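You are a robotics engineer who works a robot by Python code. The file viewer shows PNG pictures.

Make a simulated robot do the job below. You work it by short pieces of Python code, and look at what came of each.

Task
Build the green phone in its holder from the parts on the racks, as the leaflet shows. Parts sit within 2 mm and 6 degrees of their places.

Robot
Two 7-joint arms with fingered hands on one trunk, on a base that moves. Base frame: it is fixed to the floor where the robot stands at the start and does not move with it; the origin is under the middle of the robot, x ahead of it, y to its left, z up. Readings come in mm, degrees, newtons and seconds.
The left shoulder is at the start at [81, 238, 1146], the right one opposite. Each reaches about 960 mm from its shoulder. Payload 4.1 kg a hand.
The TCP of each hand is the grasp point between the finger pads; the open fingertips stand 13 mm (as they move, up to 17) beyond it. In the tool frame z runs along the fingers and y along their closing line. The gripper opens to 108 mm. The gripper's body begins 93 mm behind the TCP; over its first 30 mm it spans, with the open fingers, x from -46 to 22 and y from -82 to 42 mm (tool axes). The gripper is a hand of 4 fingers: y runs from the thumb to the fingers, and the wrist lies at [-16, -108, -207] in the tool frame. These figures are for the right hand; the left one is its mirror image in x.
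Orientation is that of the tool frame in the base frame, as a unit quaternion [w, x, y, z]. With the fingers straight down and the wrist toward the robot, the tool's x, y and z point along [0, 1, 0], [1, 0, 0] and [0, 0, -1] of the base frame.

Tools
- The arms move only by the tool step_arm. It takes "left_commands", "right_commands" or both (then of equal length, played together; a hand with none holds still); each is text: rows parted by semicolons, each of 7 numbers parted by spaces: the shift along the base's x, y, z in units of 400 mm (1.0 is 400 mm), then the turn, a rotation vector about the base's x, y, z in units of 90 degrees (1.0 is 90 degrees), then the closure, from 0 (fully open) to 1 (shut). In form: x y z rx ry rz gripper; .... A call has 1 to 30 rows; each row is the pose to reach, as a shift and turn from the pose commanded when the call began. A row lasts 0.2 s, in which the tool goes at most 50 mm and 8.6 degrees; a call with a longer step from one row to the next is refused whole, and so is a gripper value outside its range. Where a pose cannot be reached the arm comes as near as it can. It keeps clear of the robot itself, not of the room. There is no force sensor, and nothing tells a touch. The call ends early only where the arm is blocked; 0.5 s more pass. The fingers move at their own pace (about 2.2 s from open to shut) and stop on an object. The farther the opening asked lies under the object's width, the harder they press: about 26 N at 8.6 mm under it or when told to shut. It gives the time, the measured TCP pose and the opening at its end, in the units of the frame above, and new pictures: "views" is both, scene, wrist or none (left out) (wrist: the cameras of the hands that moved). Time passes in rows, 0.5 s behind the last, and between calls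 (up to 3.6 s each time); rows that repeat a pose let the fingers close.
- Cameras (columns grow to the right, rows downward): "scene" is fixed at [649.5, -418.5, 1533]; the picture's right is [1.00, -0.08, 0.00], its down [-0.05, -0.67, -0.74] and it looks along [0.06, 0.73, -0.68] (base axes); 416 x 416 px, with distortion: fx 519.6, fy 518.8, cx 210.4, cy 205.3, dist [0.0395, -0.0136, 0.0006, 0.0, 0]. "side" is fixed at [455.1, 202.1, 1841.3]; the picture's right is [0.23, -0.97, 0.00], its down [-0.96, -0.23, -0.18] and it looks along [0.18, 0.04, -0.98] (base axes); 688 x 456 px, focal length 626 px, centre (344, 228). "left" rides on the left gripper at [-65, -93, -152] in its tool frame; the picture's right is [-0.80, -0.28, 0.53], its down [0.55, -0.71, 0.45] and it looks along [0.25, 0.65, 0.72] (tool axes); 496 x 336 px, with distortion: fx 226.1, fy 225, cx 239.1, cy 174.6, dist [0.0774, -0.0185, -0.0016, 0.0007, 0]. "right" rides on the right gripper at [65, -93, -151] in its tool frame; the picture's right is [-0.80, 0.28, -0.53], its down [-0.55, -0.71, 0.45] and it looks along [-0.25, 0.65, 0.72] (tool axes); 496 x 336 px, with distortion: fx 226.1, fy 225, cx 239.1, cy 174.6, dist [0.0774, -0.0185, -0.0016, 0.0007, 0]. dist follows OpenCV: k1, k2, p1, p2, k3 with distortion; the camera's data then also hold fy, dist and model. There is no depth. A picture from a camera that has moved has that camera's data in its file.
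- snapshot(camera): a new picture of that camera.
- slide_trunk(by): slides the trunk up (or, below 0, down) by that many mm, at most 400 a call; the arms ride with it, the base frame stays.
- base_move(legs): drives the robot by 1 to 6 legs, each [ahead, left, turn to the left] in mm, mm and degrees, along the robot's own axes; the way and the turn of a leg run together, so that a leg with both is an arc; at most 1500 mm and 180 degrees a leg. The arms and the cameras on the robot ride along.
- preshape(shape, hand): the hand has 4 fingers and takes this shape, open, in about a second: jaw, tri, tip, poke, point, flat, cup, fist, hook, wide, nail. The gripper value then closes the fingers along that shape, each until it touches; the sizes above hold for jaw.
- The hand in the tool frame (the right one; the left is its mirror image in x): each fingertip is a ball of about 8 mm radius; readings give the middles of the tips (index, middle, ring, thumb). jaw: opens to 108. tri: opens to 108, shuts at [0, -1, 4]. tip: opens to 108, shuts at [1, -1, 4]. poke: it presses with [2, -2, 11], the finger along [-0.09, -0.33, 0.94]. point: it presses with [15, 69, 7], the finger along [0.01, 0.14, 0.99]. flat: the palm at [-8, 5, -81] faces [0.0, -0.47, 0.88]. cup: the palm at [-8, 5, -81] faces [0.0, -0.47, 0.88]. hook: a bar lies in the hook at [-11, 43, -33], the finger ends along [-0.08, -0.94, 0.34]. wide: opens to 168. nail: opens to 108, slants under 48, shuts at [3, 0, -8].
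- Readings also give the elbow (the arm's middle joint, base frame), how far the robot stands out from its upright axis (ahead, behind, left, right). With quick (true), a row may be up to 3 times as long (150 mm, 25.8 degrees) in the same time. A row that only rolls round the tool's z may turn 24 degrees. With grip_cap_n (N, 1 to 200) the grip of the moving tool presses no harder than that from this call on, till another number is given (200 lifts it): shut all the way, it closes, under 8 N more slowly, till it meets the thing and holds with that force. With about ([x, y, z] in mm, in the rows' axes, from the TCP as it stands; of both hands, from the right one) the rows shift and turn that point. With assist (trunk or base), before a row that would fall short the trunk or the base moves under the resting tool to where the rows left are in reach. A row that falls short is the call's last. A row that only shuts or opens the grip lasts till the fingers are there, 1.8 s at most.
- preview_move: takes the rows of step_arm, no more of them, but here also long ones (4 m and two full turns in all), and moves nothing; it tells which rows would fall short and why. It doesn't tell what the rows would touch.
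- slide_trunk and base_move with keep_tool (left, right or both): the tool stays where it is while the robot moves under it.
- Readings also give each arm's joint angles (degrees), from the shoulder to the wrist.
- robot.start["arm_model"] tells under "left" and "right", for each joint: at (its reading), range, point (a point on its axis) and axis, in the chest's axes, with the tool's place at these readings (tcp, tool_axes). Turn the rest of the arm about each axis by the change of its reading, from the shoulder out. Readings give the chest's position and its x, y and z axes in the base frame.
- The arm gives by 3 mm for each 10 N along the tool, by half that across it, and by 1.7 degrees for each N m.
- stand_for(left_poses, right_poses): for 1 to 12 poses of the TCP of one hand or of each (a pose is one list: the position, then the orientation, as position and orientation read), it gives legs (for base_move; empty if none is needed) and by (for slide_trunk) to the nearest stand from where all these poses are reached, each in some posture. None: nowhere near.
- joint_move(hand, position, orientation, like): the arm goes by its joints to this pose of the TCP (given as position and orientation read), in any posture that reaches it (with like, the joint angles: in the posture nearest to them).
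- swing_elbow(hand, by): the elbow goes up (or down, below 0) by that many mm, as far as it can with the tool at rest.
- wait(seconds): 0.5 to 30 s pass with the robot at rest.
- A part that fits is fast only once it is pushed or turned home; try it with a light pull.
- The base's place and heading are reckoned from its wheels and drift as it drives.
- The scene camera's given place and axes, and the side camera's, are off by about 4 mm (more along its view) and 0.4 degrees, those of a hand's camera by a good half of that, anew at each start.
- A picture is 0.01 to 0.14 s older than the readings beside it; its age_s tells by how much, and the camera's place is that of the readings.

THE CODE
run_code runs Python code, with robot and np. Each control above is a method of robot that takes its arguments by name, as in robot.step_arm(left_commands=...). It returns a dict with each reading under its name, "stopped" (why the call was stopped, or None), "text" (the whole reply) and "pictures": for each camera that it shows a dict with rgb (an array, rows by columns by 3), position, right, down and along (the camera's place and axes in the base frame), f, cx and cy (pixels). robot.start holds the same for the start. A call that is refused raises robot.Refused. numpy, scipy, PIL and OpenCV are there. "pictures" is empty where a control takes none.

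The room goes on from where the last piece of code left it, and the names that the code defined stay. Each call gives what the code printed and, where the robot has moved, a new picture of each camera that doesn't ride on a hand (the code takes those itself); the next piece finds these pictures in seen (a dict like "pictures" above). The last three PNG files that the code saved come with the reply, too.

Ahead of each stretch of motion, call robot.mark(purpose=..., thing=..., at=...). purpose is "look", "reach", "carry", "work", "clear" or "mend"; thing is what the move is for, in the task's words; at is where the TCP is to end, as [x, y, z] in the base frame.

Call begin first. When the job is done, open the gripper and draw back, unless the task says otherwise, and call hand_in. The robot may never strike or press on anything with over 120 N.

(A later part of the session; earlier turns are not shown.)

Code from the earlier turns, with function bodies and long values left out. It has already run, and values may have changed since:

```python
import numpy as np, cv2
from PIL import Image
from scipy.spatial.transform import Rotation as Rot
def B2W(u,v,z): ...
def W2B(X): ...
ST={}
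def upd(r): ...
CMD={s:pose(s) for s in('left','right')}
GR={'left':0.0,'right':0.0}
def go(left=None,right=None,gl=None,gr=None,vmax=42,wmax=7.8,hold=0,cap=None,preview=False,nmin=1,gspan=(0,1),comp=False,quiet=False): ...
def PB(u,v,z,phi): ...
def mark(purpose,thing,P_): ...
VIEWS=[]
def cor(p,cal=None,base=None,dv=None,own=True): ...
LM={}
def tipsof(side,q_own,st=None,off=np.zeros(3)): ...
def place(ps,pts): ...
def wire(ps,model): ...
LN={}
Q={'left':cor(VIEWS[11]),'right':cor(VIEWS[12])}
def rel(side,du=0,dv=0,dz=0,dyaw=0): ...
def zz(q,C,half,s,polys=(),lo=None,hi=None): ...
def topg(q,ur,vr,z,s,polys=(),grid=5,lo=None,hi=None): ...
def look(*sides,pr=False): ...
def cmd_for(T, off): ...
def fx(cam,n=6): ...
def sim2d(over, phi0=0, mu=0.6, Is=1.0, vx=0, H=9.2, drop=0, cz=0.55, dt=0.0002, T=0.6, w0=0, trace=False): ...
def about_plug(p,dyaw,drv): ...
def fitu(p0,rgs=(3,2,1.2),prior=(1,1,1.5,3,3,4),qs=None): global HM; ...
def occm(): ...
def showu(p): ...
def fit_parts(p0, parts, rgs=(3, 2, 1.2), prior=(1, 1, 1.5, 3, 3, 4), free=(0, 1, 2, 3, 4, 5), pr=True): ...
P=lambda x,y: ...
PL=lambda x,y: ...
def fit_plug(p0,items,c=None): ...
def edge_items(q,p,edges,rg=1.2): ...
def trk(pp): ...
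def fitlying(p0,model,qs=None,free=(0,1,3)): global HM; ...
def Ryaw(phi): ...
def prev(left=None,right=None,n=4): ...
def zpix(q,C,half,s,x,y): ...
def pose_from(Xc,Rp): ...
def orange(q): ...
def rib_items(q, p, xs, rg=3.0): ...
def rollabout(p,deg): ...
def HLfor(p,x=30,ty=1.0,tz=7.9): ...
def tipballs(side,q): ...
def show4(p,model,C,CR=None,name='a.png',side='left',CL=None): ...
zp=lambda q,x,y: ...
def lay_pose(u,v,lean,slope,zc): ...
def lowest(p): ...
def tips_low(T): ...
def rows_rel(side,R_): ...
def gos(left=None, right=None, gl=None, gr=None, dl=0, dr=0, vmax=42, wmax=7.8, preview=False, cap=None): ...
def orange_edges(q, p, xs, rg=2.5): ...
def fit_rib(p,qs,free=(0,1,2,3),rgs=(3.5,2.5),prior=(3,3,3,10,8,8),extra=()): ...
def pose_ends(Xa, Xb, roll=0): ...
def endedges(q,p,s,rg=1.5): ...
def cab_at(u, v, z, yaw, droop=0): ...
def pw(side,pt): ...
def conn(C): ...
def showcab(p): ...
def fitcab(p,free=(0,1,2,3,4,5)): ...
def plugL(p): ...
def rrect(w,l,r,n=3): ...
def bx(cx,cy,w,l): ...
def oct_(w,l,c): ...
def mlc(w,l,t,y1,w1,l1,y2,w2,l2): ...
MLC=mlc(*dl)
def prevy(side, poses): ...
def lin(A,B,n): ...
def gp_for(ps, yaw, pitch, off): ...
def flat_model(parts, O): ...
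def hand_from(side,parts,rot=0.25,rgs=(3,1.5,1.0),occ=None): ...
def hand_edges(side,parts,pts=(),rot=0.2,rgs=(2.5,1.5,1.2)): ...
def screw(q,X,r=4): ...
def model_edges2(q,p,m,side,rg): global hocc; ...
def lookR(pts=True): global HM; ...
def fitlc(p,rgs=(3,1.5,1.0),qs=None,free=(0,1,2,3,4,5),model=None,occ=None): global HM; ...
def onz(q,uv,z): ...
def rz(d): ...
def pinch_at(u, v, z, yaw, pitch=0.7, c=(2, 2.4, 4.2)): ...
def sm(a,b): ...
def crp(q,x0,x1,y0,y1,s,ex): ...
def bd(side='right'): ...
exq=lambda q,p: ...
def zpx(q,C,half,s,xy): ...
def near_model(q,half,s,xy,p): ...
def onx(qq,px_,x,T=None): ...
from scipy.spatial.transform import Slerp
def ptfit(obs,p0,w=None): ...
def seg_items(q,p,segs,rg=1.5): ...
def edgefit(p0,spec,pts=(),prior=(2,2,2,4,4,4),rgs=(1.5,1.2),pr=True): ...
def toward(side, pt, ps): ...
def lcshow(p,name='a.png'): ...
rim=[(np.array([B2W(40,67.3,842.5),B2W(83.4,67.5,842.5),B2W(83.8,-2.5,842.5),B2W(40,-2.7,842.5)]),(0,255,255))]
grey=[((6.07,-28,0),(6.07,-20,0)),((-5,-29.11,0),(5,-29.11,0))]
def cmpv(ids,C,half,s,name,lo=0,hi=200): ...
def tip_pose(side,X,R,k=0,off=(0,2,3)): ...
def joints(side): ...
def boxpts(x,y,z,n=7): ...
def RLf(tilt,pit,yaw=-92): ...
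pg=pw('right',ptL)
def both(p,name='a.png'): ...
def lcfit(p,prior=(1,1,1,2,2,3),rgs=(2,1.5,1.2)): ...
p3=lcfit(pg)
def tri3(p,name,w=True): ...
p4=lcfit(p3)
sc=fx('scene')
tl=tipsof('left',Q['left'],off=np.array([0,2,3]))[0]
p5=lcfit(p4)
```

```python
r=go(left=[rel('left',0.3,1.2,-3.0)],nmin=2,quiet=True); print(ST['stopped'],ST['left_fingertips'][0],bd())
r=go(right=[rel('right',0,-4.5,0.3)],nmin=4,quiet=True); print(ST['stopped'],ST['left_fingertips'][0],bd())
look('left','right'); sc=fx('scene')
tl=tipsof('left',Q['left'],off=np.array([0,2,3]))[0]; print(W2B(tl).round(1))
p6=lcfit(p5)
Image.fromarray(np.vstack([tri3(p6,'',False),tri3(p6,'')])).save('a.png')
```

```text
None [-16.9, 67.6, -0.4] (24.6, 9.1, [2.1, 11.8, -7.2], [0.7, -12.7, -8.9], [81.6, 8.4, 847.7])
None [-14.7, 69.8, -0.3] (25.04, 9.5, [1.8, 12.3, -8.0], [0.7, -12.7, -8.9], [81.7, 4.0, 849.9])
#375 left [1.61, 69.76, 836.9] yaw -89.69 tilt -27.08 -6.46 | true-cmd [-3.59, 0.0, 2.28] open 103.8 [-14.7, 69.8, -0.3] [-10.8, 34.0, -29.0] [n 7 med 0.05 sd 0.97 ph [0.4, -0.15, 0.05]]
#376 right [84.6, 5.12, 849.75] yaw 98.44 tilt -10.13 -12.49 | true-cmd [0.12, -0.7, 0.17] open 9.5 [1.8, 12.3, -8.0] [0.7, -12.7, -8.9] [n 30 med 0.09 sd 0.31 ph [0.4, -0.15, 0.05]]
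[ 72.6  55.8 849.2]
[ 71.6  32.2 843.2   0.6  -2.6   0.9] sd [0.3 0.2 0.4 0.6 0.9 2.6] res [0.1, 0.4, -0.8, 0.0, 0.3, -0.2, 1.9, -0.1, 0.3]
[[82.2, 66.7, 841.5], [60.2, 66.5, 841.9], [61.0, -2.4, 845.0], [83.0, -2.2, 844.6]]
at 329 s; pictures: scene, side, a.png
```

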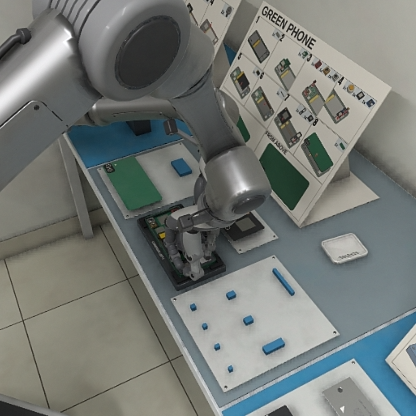

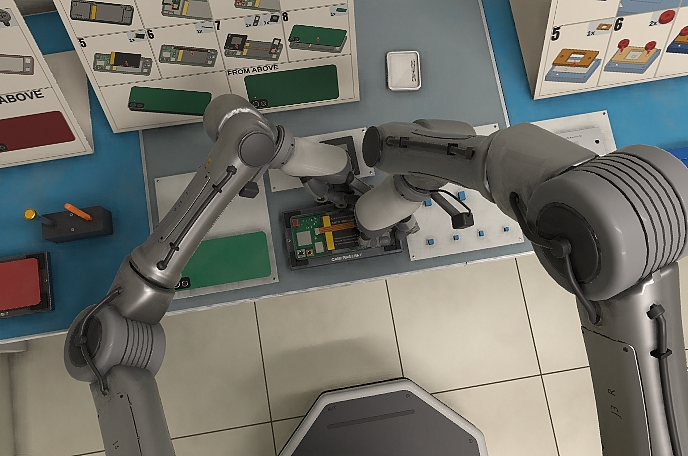

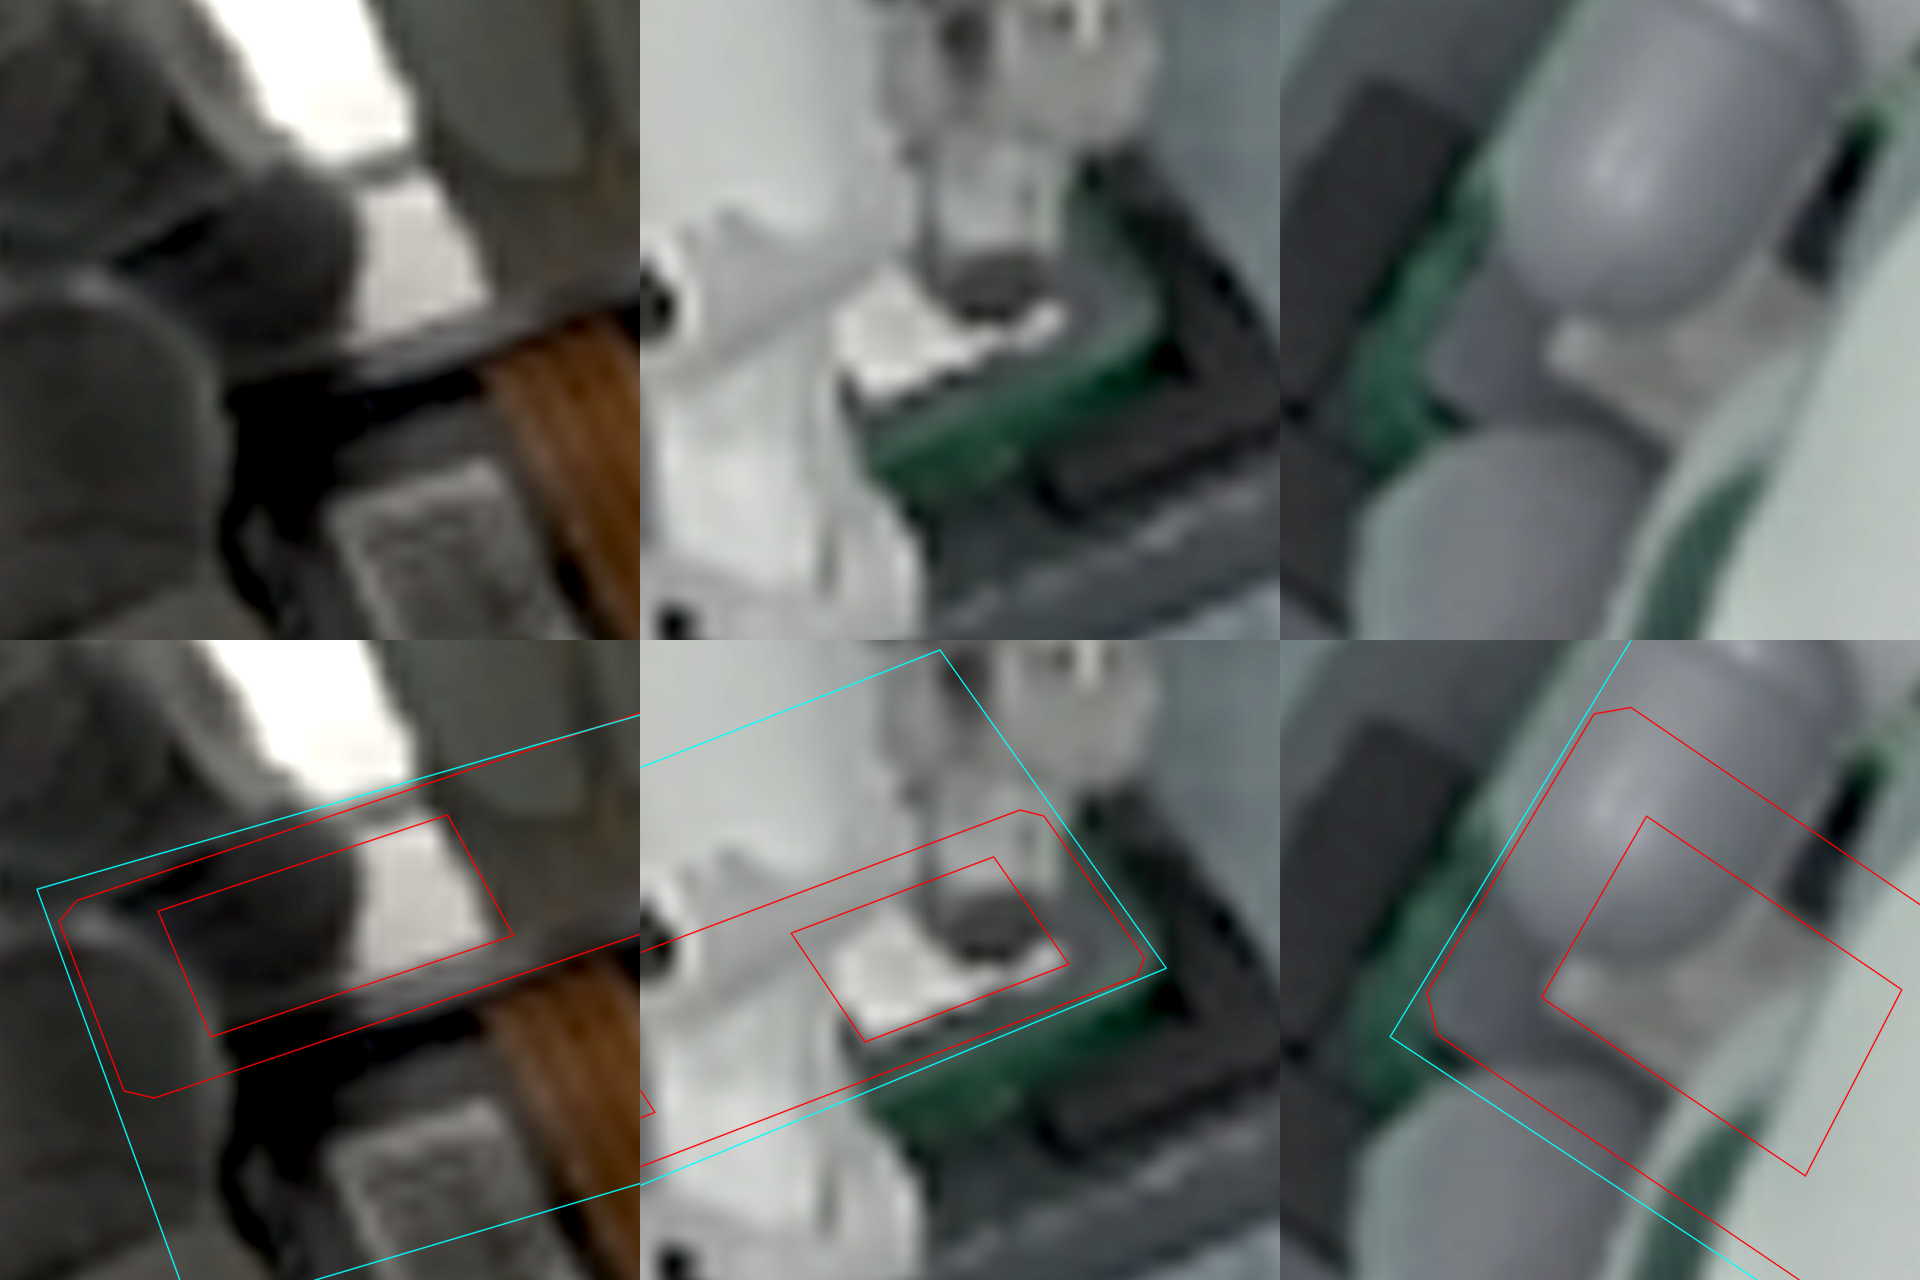

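```python
r=go(right=[rel('right',0,-15,0.0)],vmax=4,nmin=6,quiet=True); print(ST['stopped'],ST['left_fingertips'][0],bd())
look('left','right'); sc=fx('scene')
tl=tipsof('left',Q['left'],off=np.array([0,2,3]))[0]; print(W2B(tl).round(1))
g=np.array([71.6,32.3,841.9,0.5,0,0])
Image.fromarray(np.vstack([tri3(g,'',False),tri3(g,'')])).save('a.png')
both(g,'b.png')
```

```text
None [-14.4, 67.7, -1.7] (26.0, 9.5, [2.7, 13.1, -6.4], [0.7, -12.7, -8.9], [82.8, -10.5, 849.1])
#377 left [0.3, 68.96, 835.63] yaw -89.75 tilt -27.15 -6.25 | true-cmd [-4.89, -0.79, 1.01] open 103.8 [-14.4, 67.7, -1.7] [-10.8, 34.0, -29.0] [n 7 med 0.02 sd 0.70 ph [0.4, -0.15, 0.05]]
#378 right [84.41, -9.67, 849.9] yaw 98.52 tilt -10.31 -12.40 | true-cmd [-0.07, -0.48, 0.32] open 9.5 [2.7, 13.1, -6.4] [0.7, -12.7, -8.9] [n 26 med 0.04 sd 0.40 ph [0.4, -0.15, 0.05]]
[ 69.1  55.9 848.6]
at 331 s; pictures: scene, side, a.png, b.png
```

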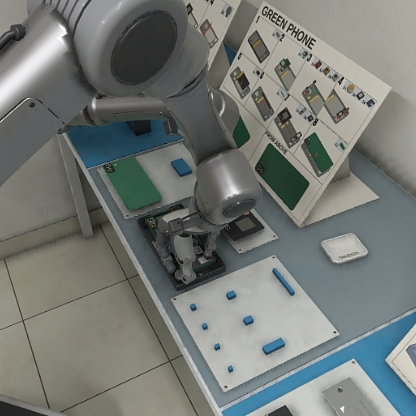

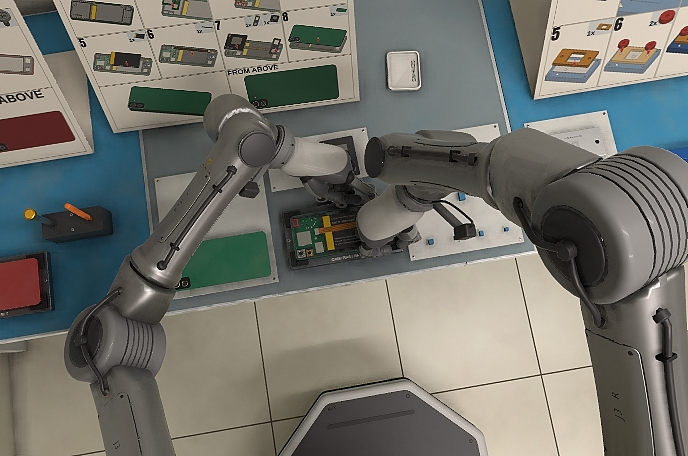

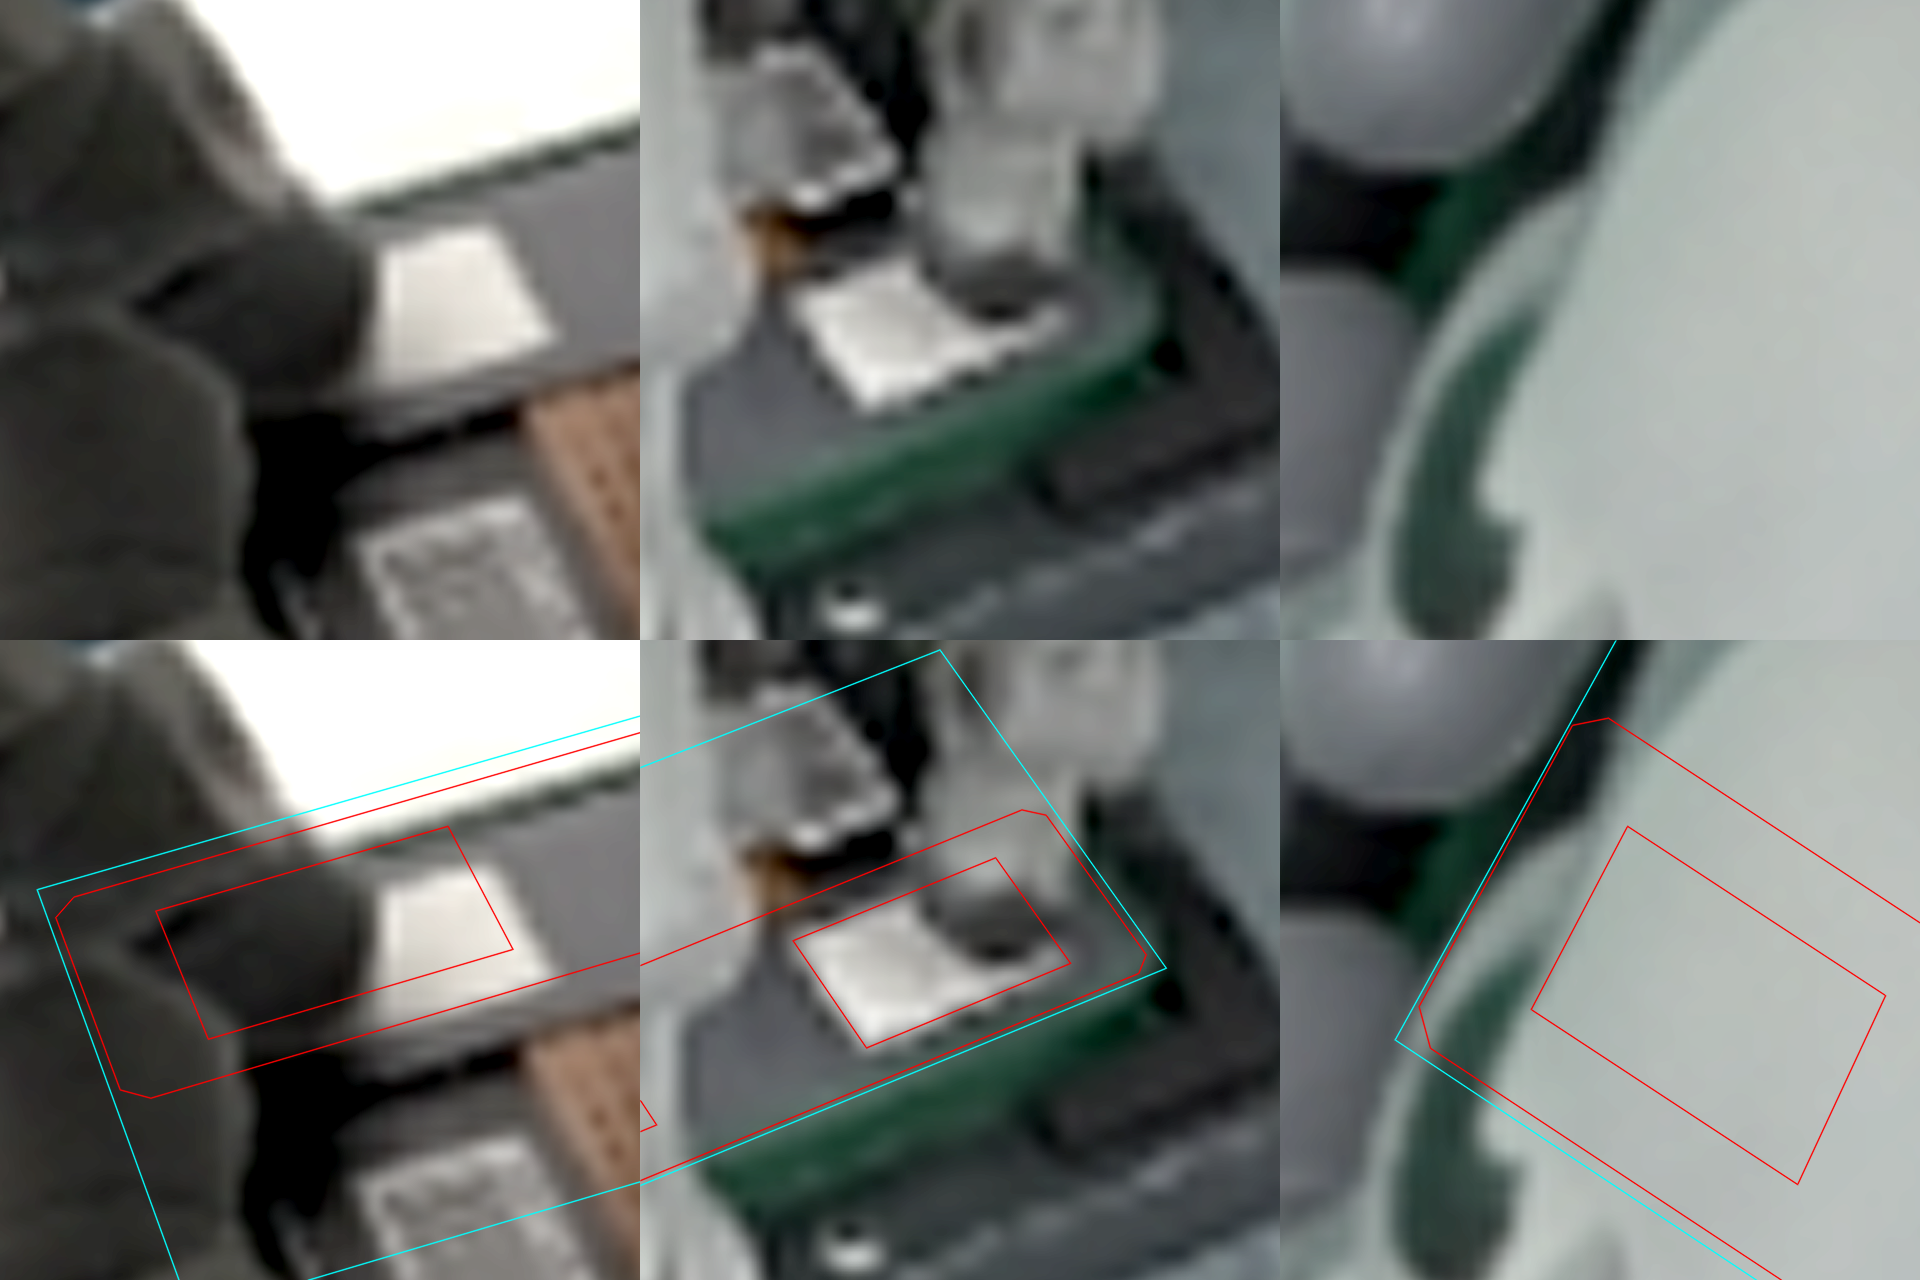

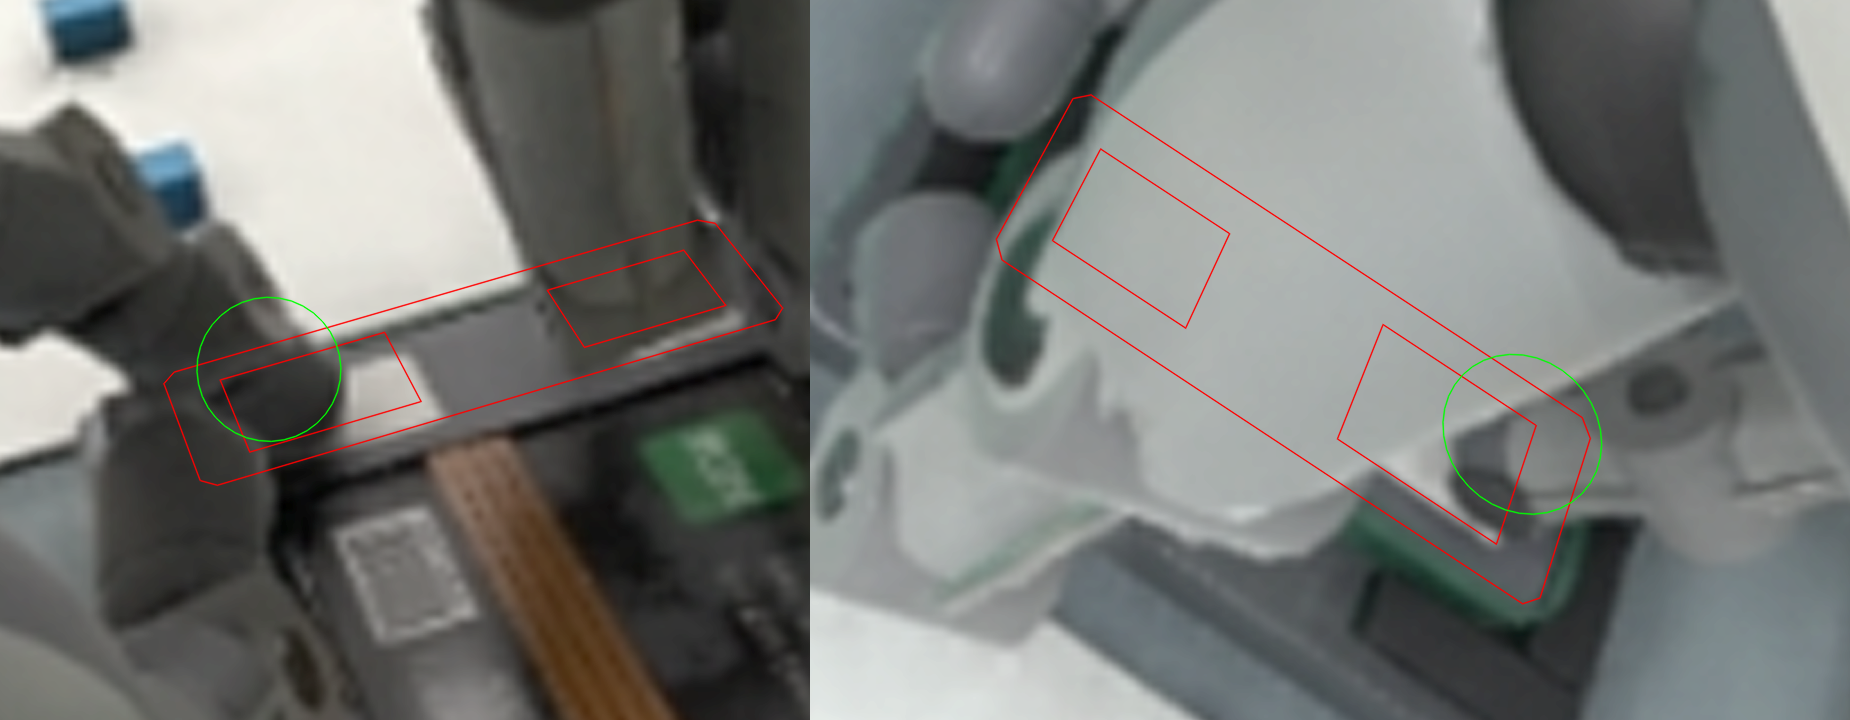

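```python
Tv=PB(112,28,885,28)
mark('clear','lower cover',Tv)
T0=CMD['right']; sl=Slerp([0,1],Rot.from_matrix([T0[1],Tv[1]])); c=W2B(T0[0])
W=[(B2W(c[0]+1,c[1]-3,c[2]+14),sl(0.04).as_matrix()),(B2W(100,0,880),sl(0.5).as_matrix()),Tv]
go(right=W,preview=True)
r=go(right=W,gr=0.8,quiet=True); print(ST['stopped'])
look('right'); sc=fx('scene'); sd=fx('side')
q=Q['right']
Image.fromarray(np.hstack([zz(q,B2W(72,32,842),(50,50),9,lo=0,hi=190),zz(q,B2W(72,32,842),(50,50),9,wire(g,MLC)+rim,lo=0,hi=190)])).save('a.png')
Image.fromarray(cv2.resize(q['rgb'],None,fx=3,fy=3,interpolation=cv2.INTER_CUBIC)).save('b.png')
```

```text
12 rows every row is in reach
right fingertips at the last pose, as now bent (base frame): [[673.0, 161.0, 892.0], [672.0, 140.0, 936.0], [683.0, 126.0, 945.0], [658.0, 140.0, 894.0]]
None
#379 right [110.68, 25.19, 883.99] yaw 27.97 tilt 0.02 -0.14 | true-cmd [-1.32, -2.81, -1.01] open 20.8 [1.9, 18.1, -6.9] [0.1, -18.8, -9.6] [n 51 med 0.06 sd 0.17 ph [0.4, -0.16, 0.04]]
at 335 s; pictures: scene, side, a.png, b.png
```

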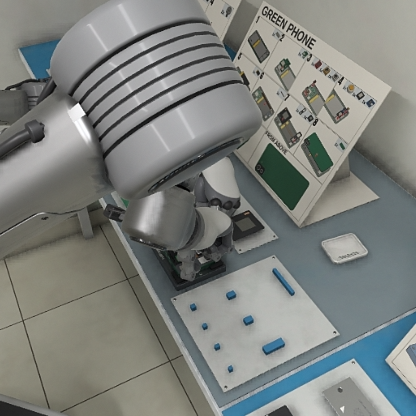

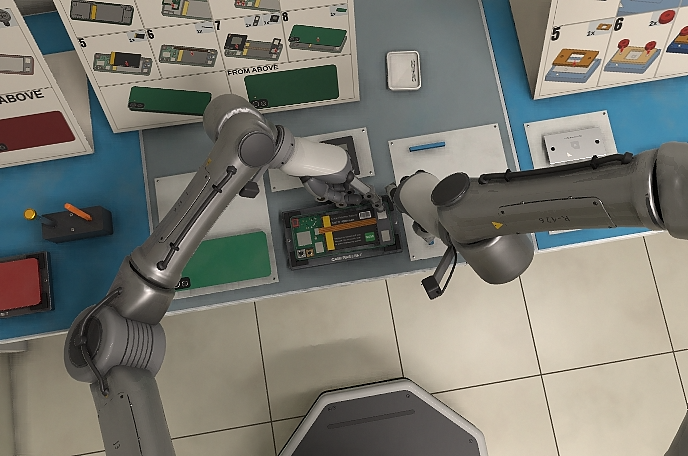

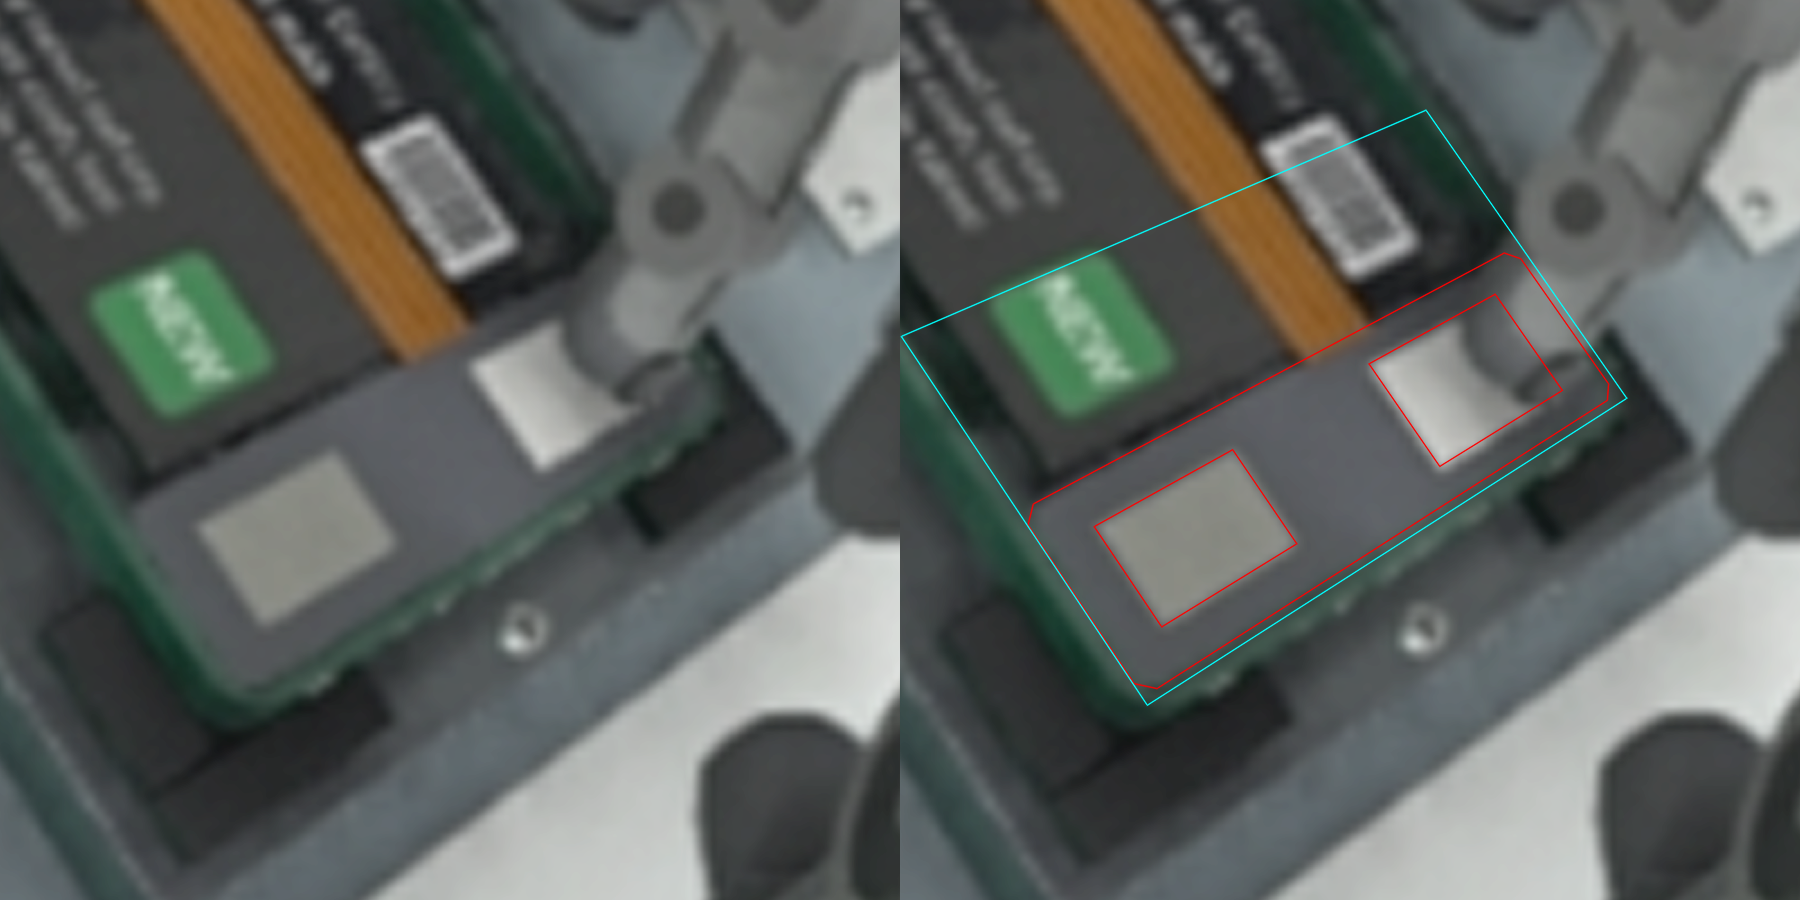

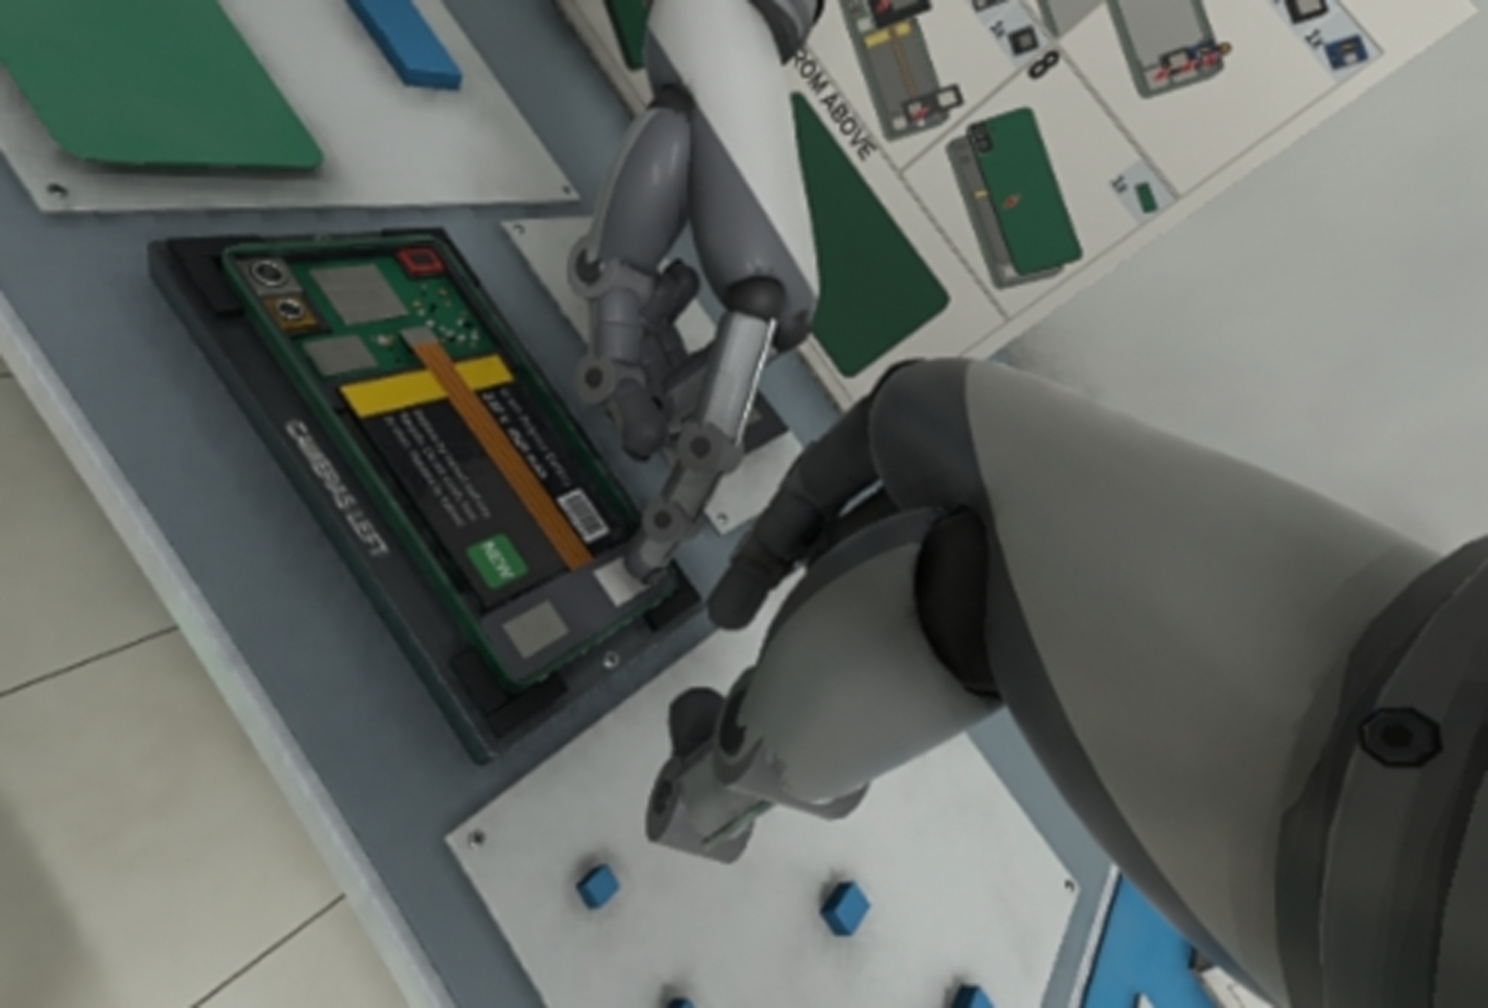

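```python
print({k:(np.round(W2B(v['X']),0).tolist()) for k,v in LM.items() if v.get('t1',1e9)>ST['clock']})
print({k:v.keys() for k,v in list(LN.items())[:1]}, [k for k,v in LN.items() if v.get('t1',1e9)>ST['clock']])
for k in ['spk','con']:
    if k in LM: LM[k]['t1']=316
for k in ['spkF','motN']:
    if k in LN: LN[k]['t1']=316
Tv=PB(21,143,880,-89.5)
mark('reach','upper cover',PB(21,143,842,-89.5))
T0=CMD['left']; sl=Slerp([0,1],Rot.from_matrix([T0[1],Tv[1]])); c=W2B(T0[0])
W=[(B2W(c[0]-0.5,c[1]+1,c[2]+9),T0[1]),(B2W(c[0]+1,c[1]+14,c[2]+28),sl(0.25).as_matrix()),cmd_for(Tv,(-1.5,-1.6,1.5))]
go(left=W,preview=True,vmax=25)
r=go(left=W,vmax=25,quiet=True); print(ST['stopped'])
r=upd(robot.preshape(shape='tri',hand='left')); GR['left']=0
look('left','right'); sc=fx('scene'); sd=fx('side')
plcF=fitlc(g,qs=[Q['right'],Q['left'],sd],rgs=(1.5,1.0,1.0),occ=[])
Image.fromarray(np.hstack([zz(Q['right'],B2W(72,32,842),(50,50),9,wire(plcF,MLC),lo=0,hi=190),zz(Q['left'],B2W(72,32,842),(50,50),9,wire(plcF,MLC),lo=0,hi=190)])).save('a.png')
Image.fromarray(cv2.resize(Q['left']['rgb'],None,fx=3,fy=3,interpolation=cv2.INTER_CUBIC)).save('b.png')
```

```text
{'m1': [-95.0, 197.0, 822.0], 'm2': [68.0, 198.0, 822.0], 'm4': [68.0, 124.0, 822.0], 'r1': [111.0, 170.0, 822.0], 'r2': [290.0, 169.0, 822.0], 'r3': [112.0, -27.0, 822.0], 'r4': [290.0, -28.0, 823.0], 'l1': [-285.0, 168.0, 822.0], 'l2': [-117.0, 169.0, 822.0], 'l3': [-285.0, -27.0, 822.0], 'l4': [-117.0, -27.0, 823.0], 'txtL': [-11.0, -9.0, 833.0], 'txtR': [21.0, -10.0, 833.0], 'ribB': [68.0, 27.0, 837.0], 'pad': [22.0, 164.0, 832.0], 'ring': [7.0, 131.0, 833.0], 'lens': [-266.0, -5.0, 833.0], 'lf0': [-89.0, 296.0, 893.0], 'lf1': [-55.0, 298.0, 897.0], 'lf2': [-83.0, 270.0, 848.0], 'lf3': [28.0, 285.0, 880.0], 'lf4': [28.0, 266.0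, 846.0], 'lf5': [-93.0, 324.0, 939.0], 'lf6': [-44.0, 320.0, 935.0], 'lf7': [-10.0, 321.0, 939.0], 'lf8': [44.0, 314.0, 930.0], 'lf9': [-14.0, 338.0, 969.0], 'lf10': [-117.0, 341.0, 969.0], 'lf11': [-202.0, 327.0, 940.0], 'lf12': [-157.0, 323.0, 935.0], 'lf13': [-277.0, 285.0, 864.0], 'lf14': [-173.0, 277.0, 855.0], 'lf15': [50.0, 336.0, 968.0], 'lf16': [-82.0, 365.0, 1012.0], 'lf17': [12.0, 362.0, 1011.0], 'lf18': [3.0, 382.0, 1045.0], 'lf19': [-86.0, 385.0, 1046.0], 'tray': [117.0, 282.0, 827.0], 'pedL': [271.0, 81.0, 830.0], 'pedS': [230.0, -5.0, 825.0]}
{'mL': dict_keys(['axis', 'x', 'x0', 'rng', 'face', 'kind', 'grp', 't0', 't1', 'seg', 'obs', 'sz'])} ['mL', 'mR', 'mN', 'mF', 'rL', 'rN', 'rF', 'lL', 'lR', 'lN', 'lF', 'spkF', 'motN', 'kLn', 'kLf', 'kRn', 'kRf', 'kNl', 'kI1', 'kI2', 'kI3', 'kI4', 'tabN']
7 rows every row is in reach
left fingertips at the last pose, as now bent (base frame): [[752.0, 209.0, 878.0], [746.0, 289.0, 938.0], [759.0, 298.0, 946.0], [742.0, 242.0, 907.0]]
None
#380 left [19.15, 142.26, 879.48] yaw -89.75 tilt 0.14 0.18 | true-cmd [-3.35, -2.34, 0.98] open 101.7 [-9.6, 59.5, 4.8] [7.7, -57.7, 3.0] [n 32 med 0.06 sd 0.23 ph [0.4, -0.15, 0.05]]
#381 right [110.84, 25.58, 883.52] yaw 27.99 tilt 0.02 -0.15 | true-cmd [-1.16, -2.42, -1.48] open 20.8 [1.9, 18.1, -6.9] [0.1, -18.8, -9.6] [n 48 med 0.09 sd 0.16 ph [0.4, -0.15, 0.05]]
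pose [71.75, 31.89, 842.51, 0.06, 0.14, -0.03] dims [] sd [0.02, 0.03, 0.04, 0.06, 0.11, 0.29] | n,med px [(381, 260, 0.13), (380, 244, 0.13), (None, 235, 0.13)]
pose [71.75, 31.89, 842.53, 0.09, 0.18, -0.13] dims [] sd [0.02, 0.03, 0.04, 0.06, 0.11, 0.29] | n,med px [(381, 261, 0.13), (380, 243, 0.12), (None, 233, 0.13)]
at 337 s; pictures: scene, side, a.png, b.png
```

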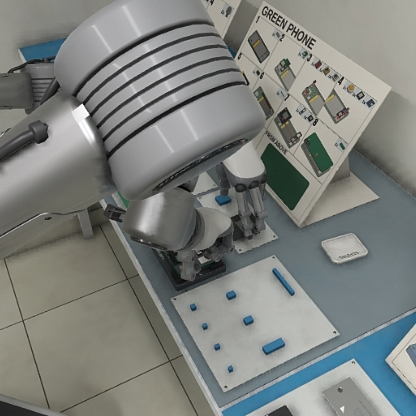

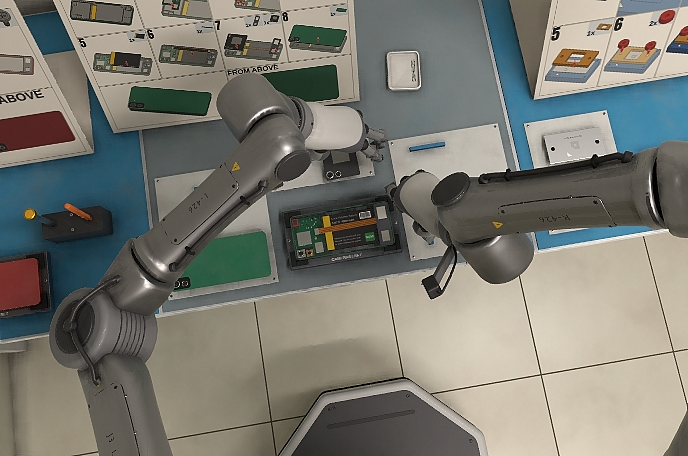

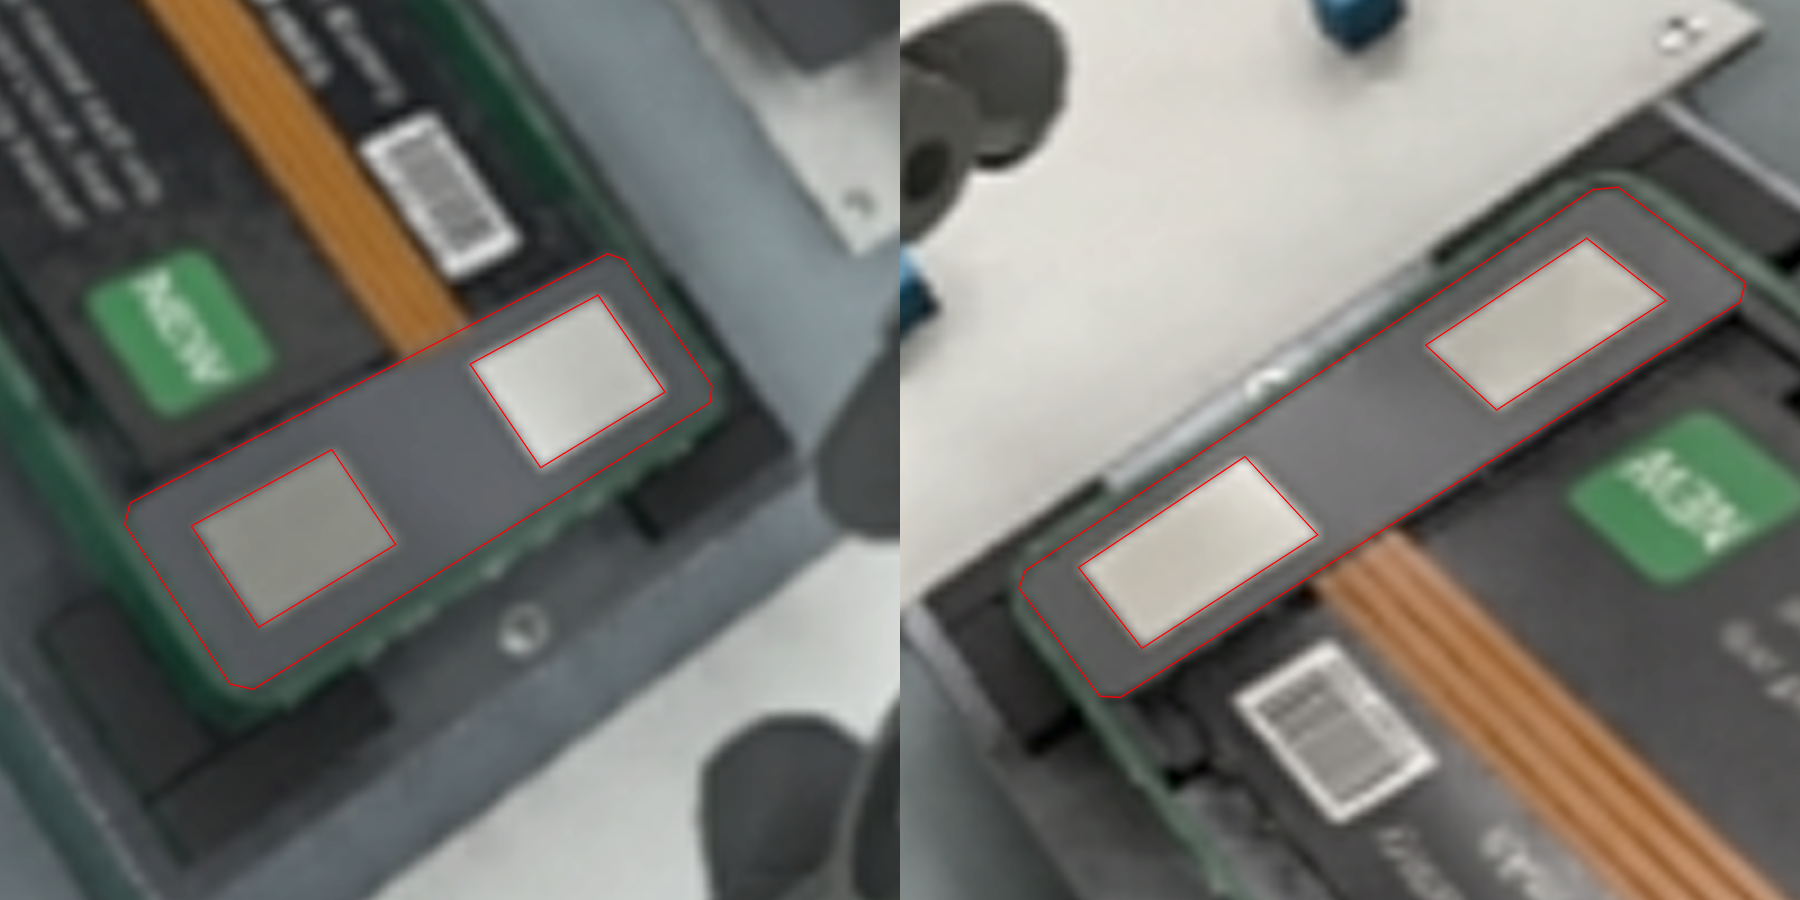

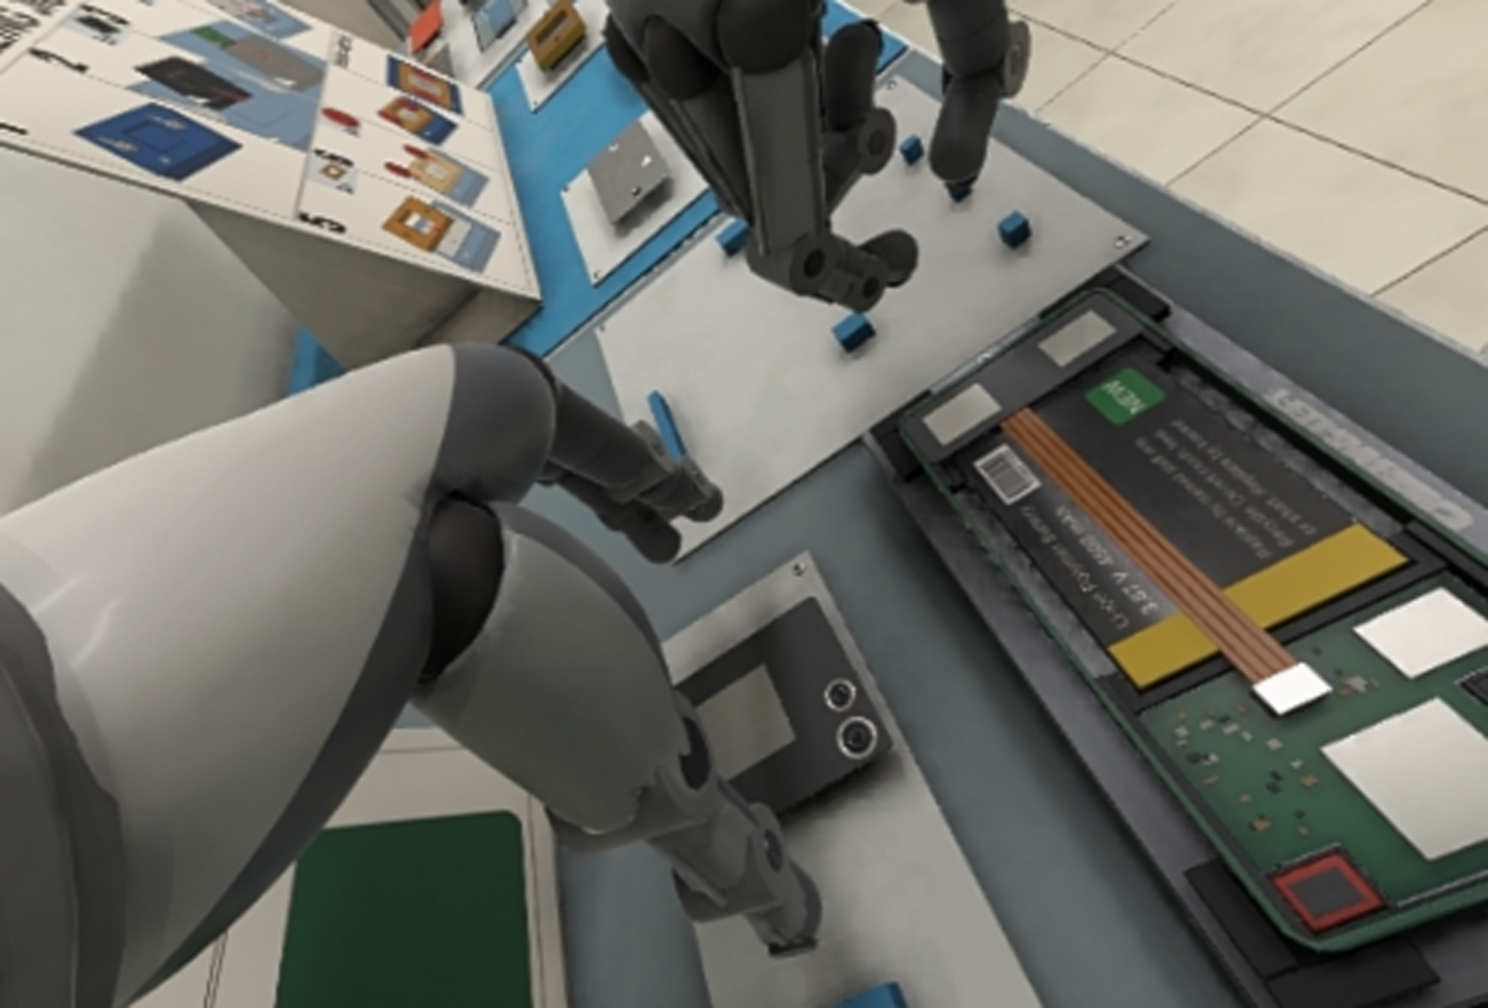

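```python
LM['ribB']['t1']=316
q368=cor(VIEWS[368])
rng_=((-15,60),(118,200))
Image.fromarray(np.hstack([topg(q368,*rng_,832.5,8,grid=10,lo=0,hi=170),topg(Q['left'],*rng_,832.5,8,grid=10,lo=0,hi=170),topg(Q['right'],*rng_,832.5,8,grid=10,lo=0,hi=170)])).save('a.png')
Image.fromarray(np.hstack([topg(sd,*rng_,832.5,8,grid=10,lo=0,hi=200),topg(sc,*rng_,832.5,8,grid=10,lo=0,hi=200)])).save('b.png')
```

```text
at 337 s; pictures: a.png, b.png
```

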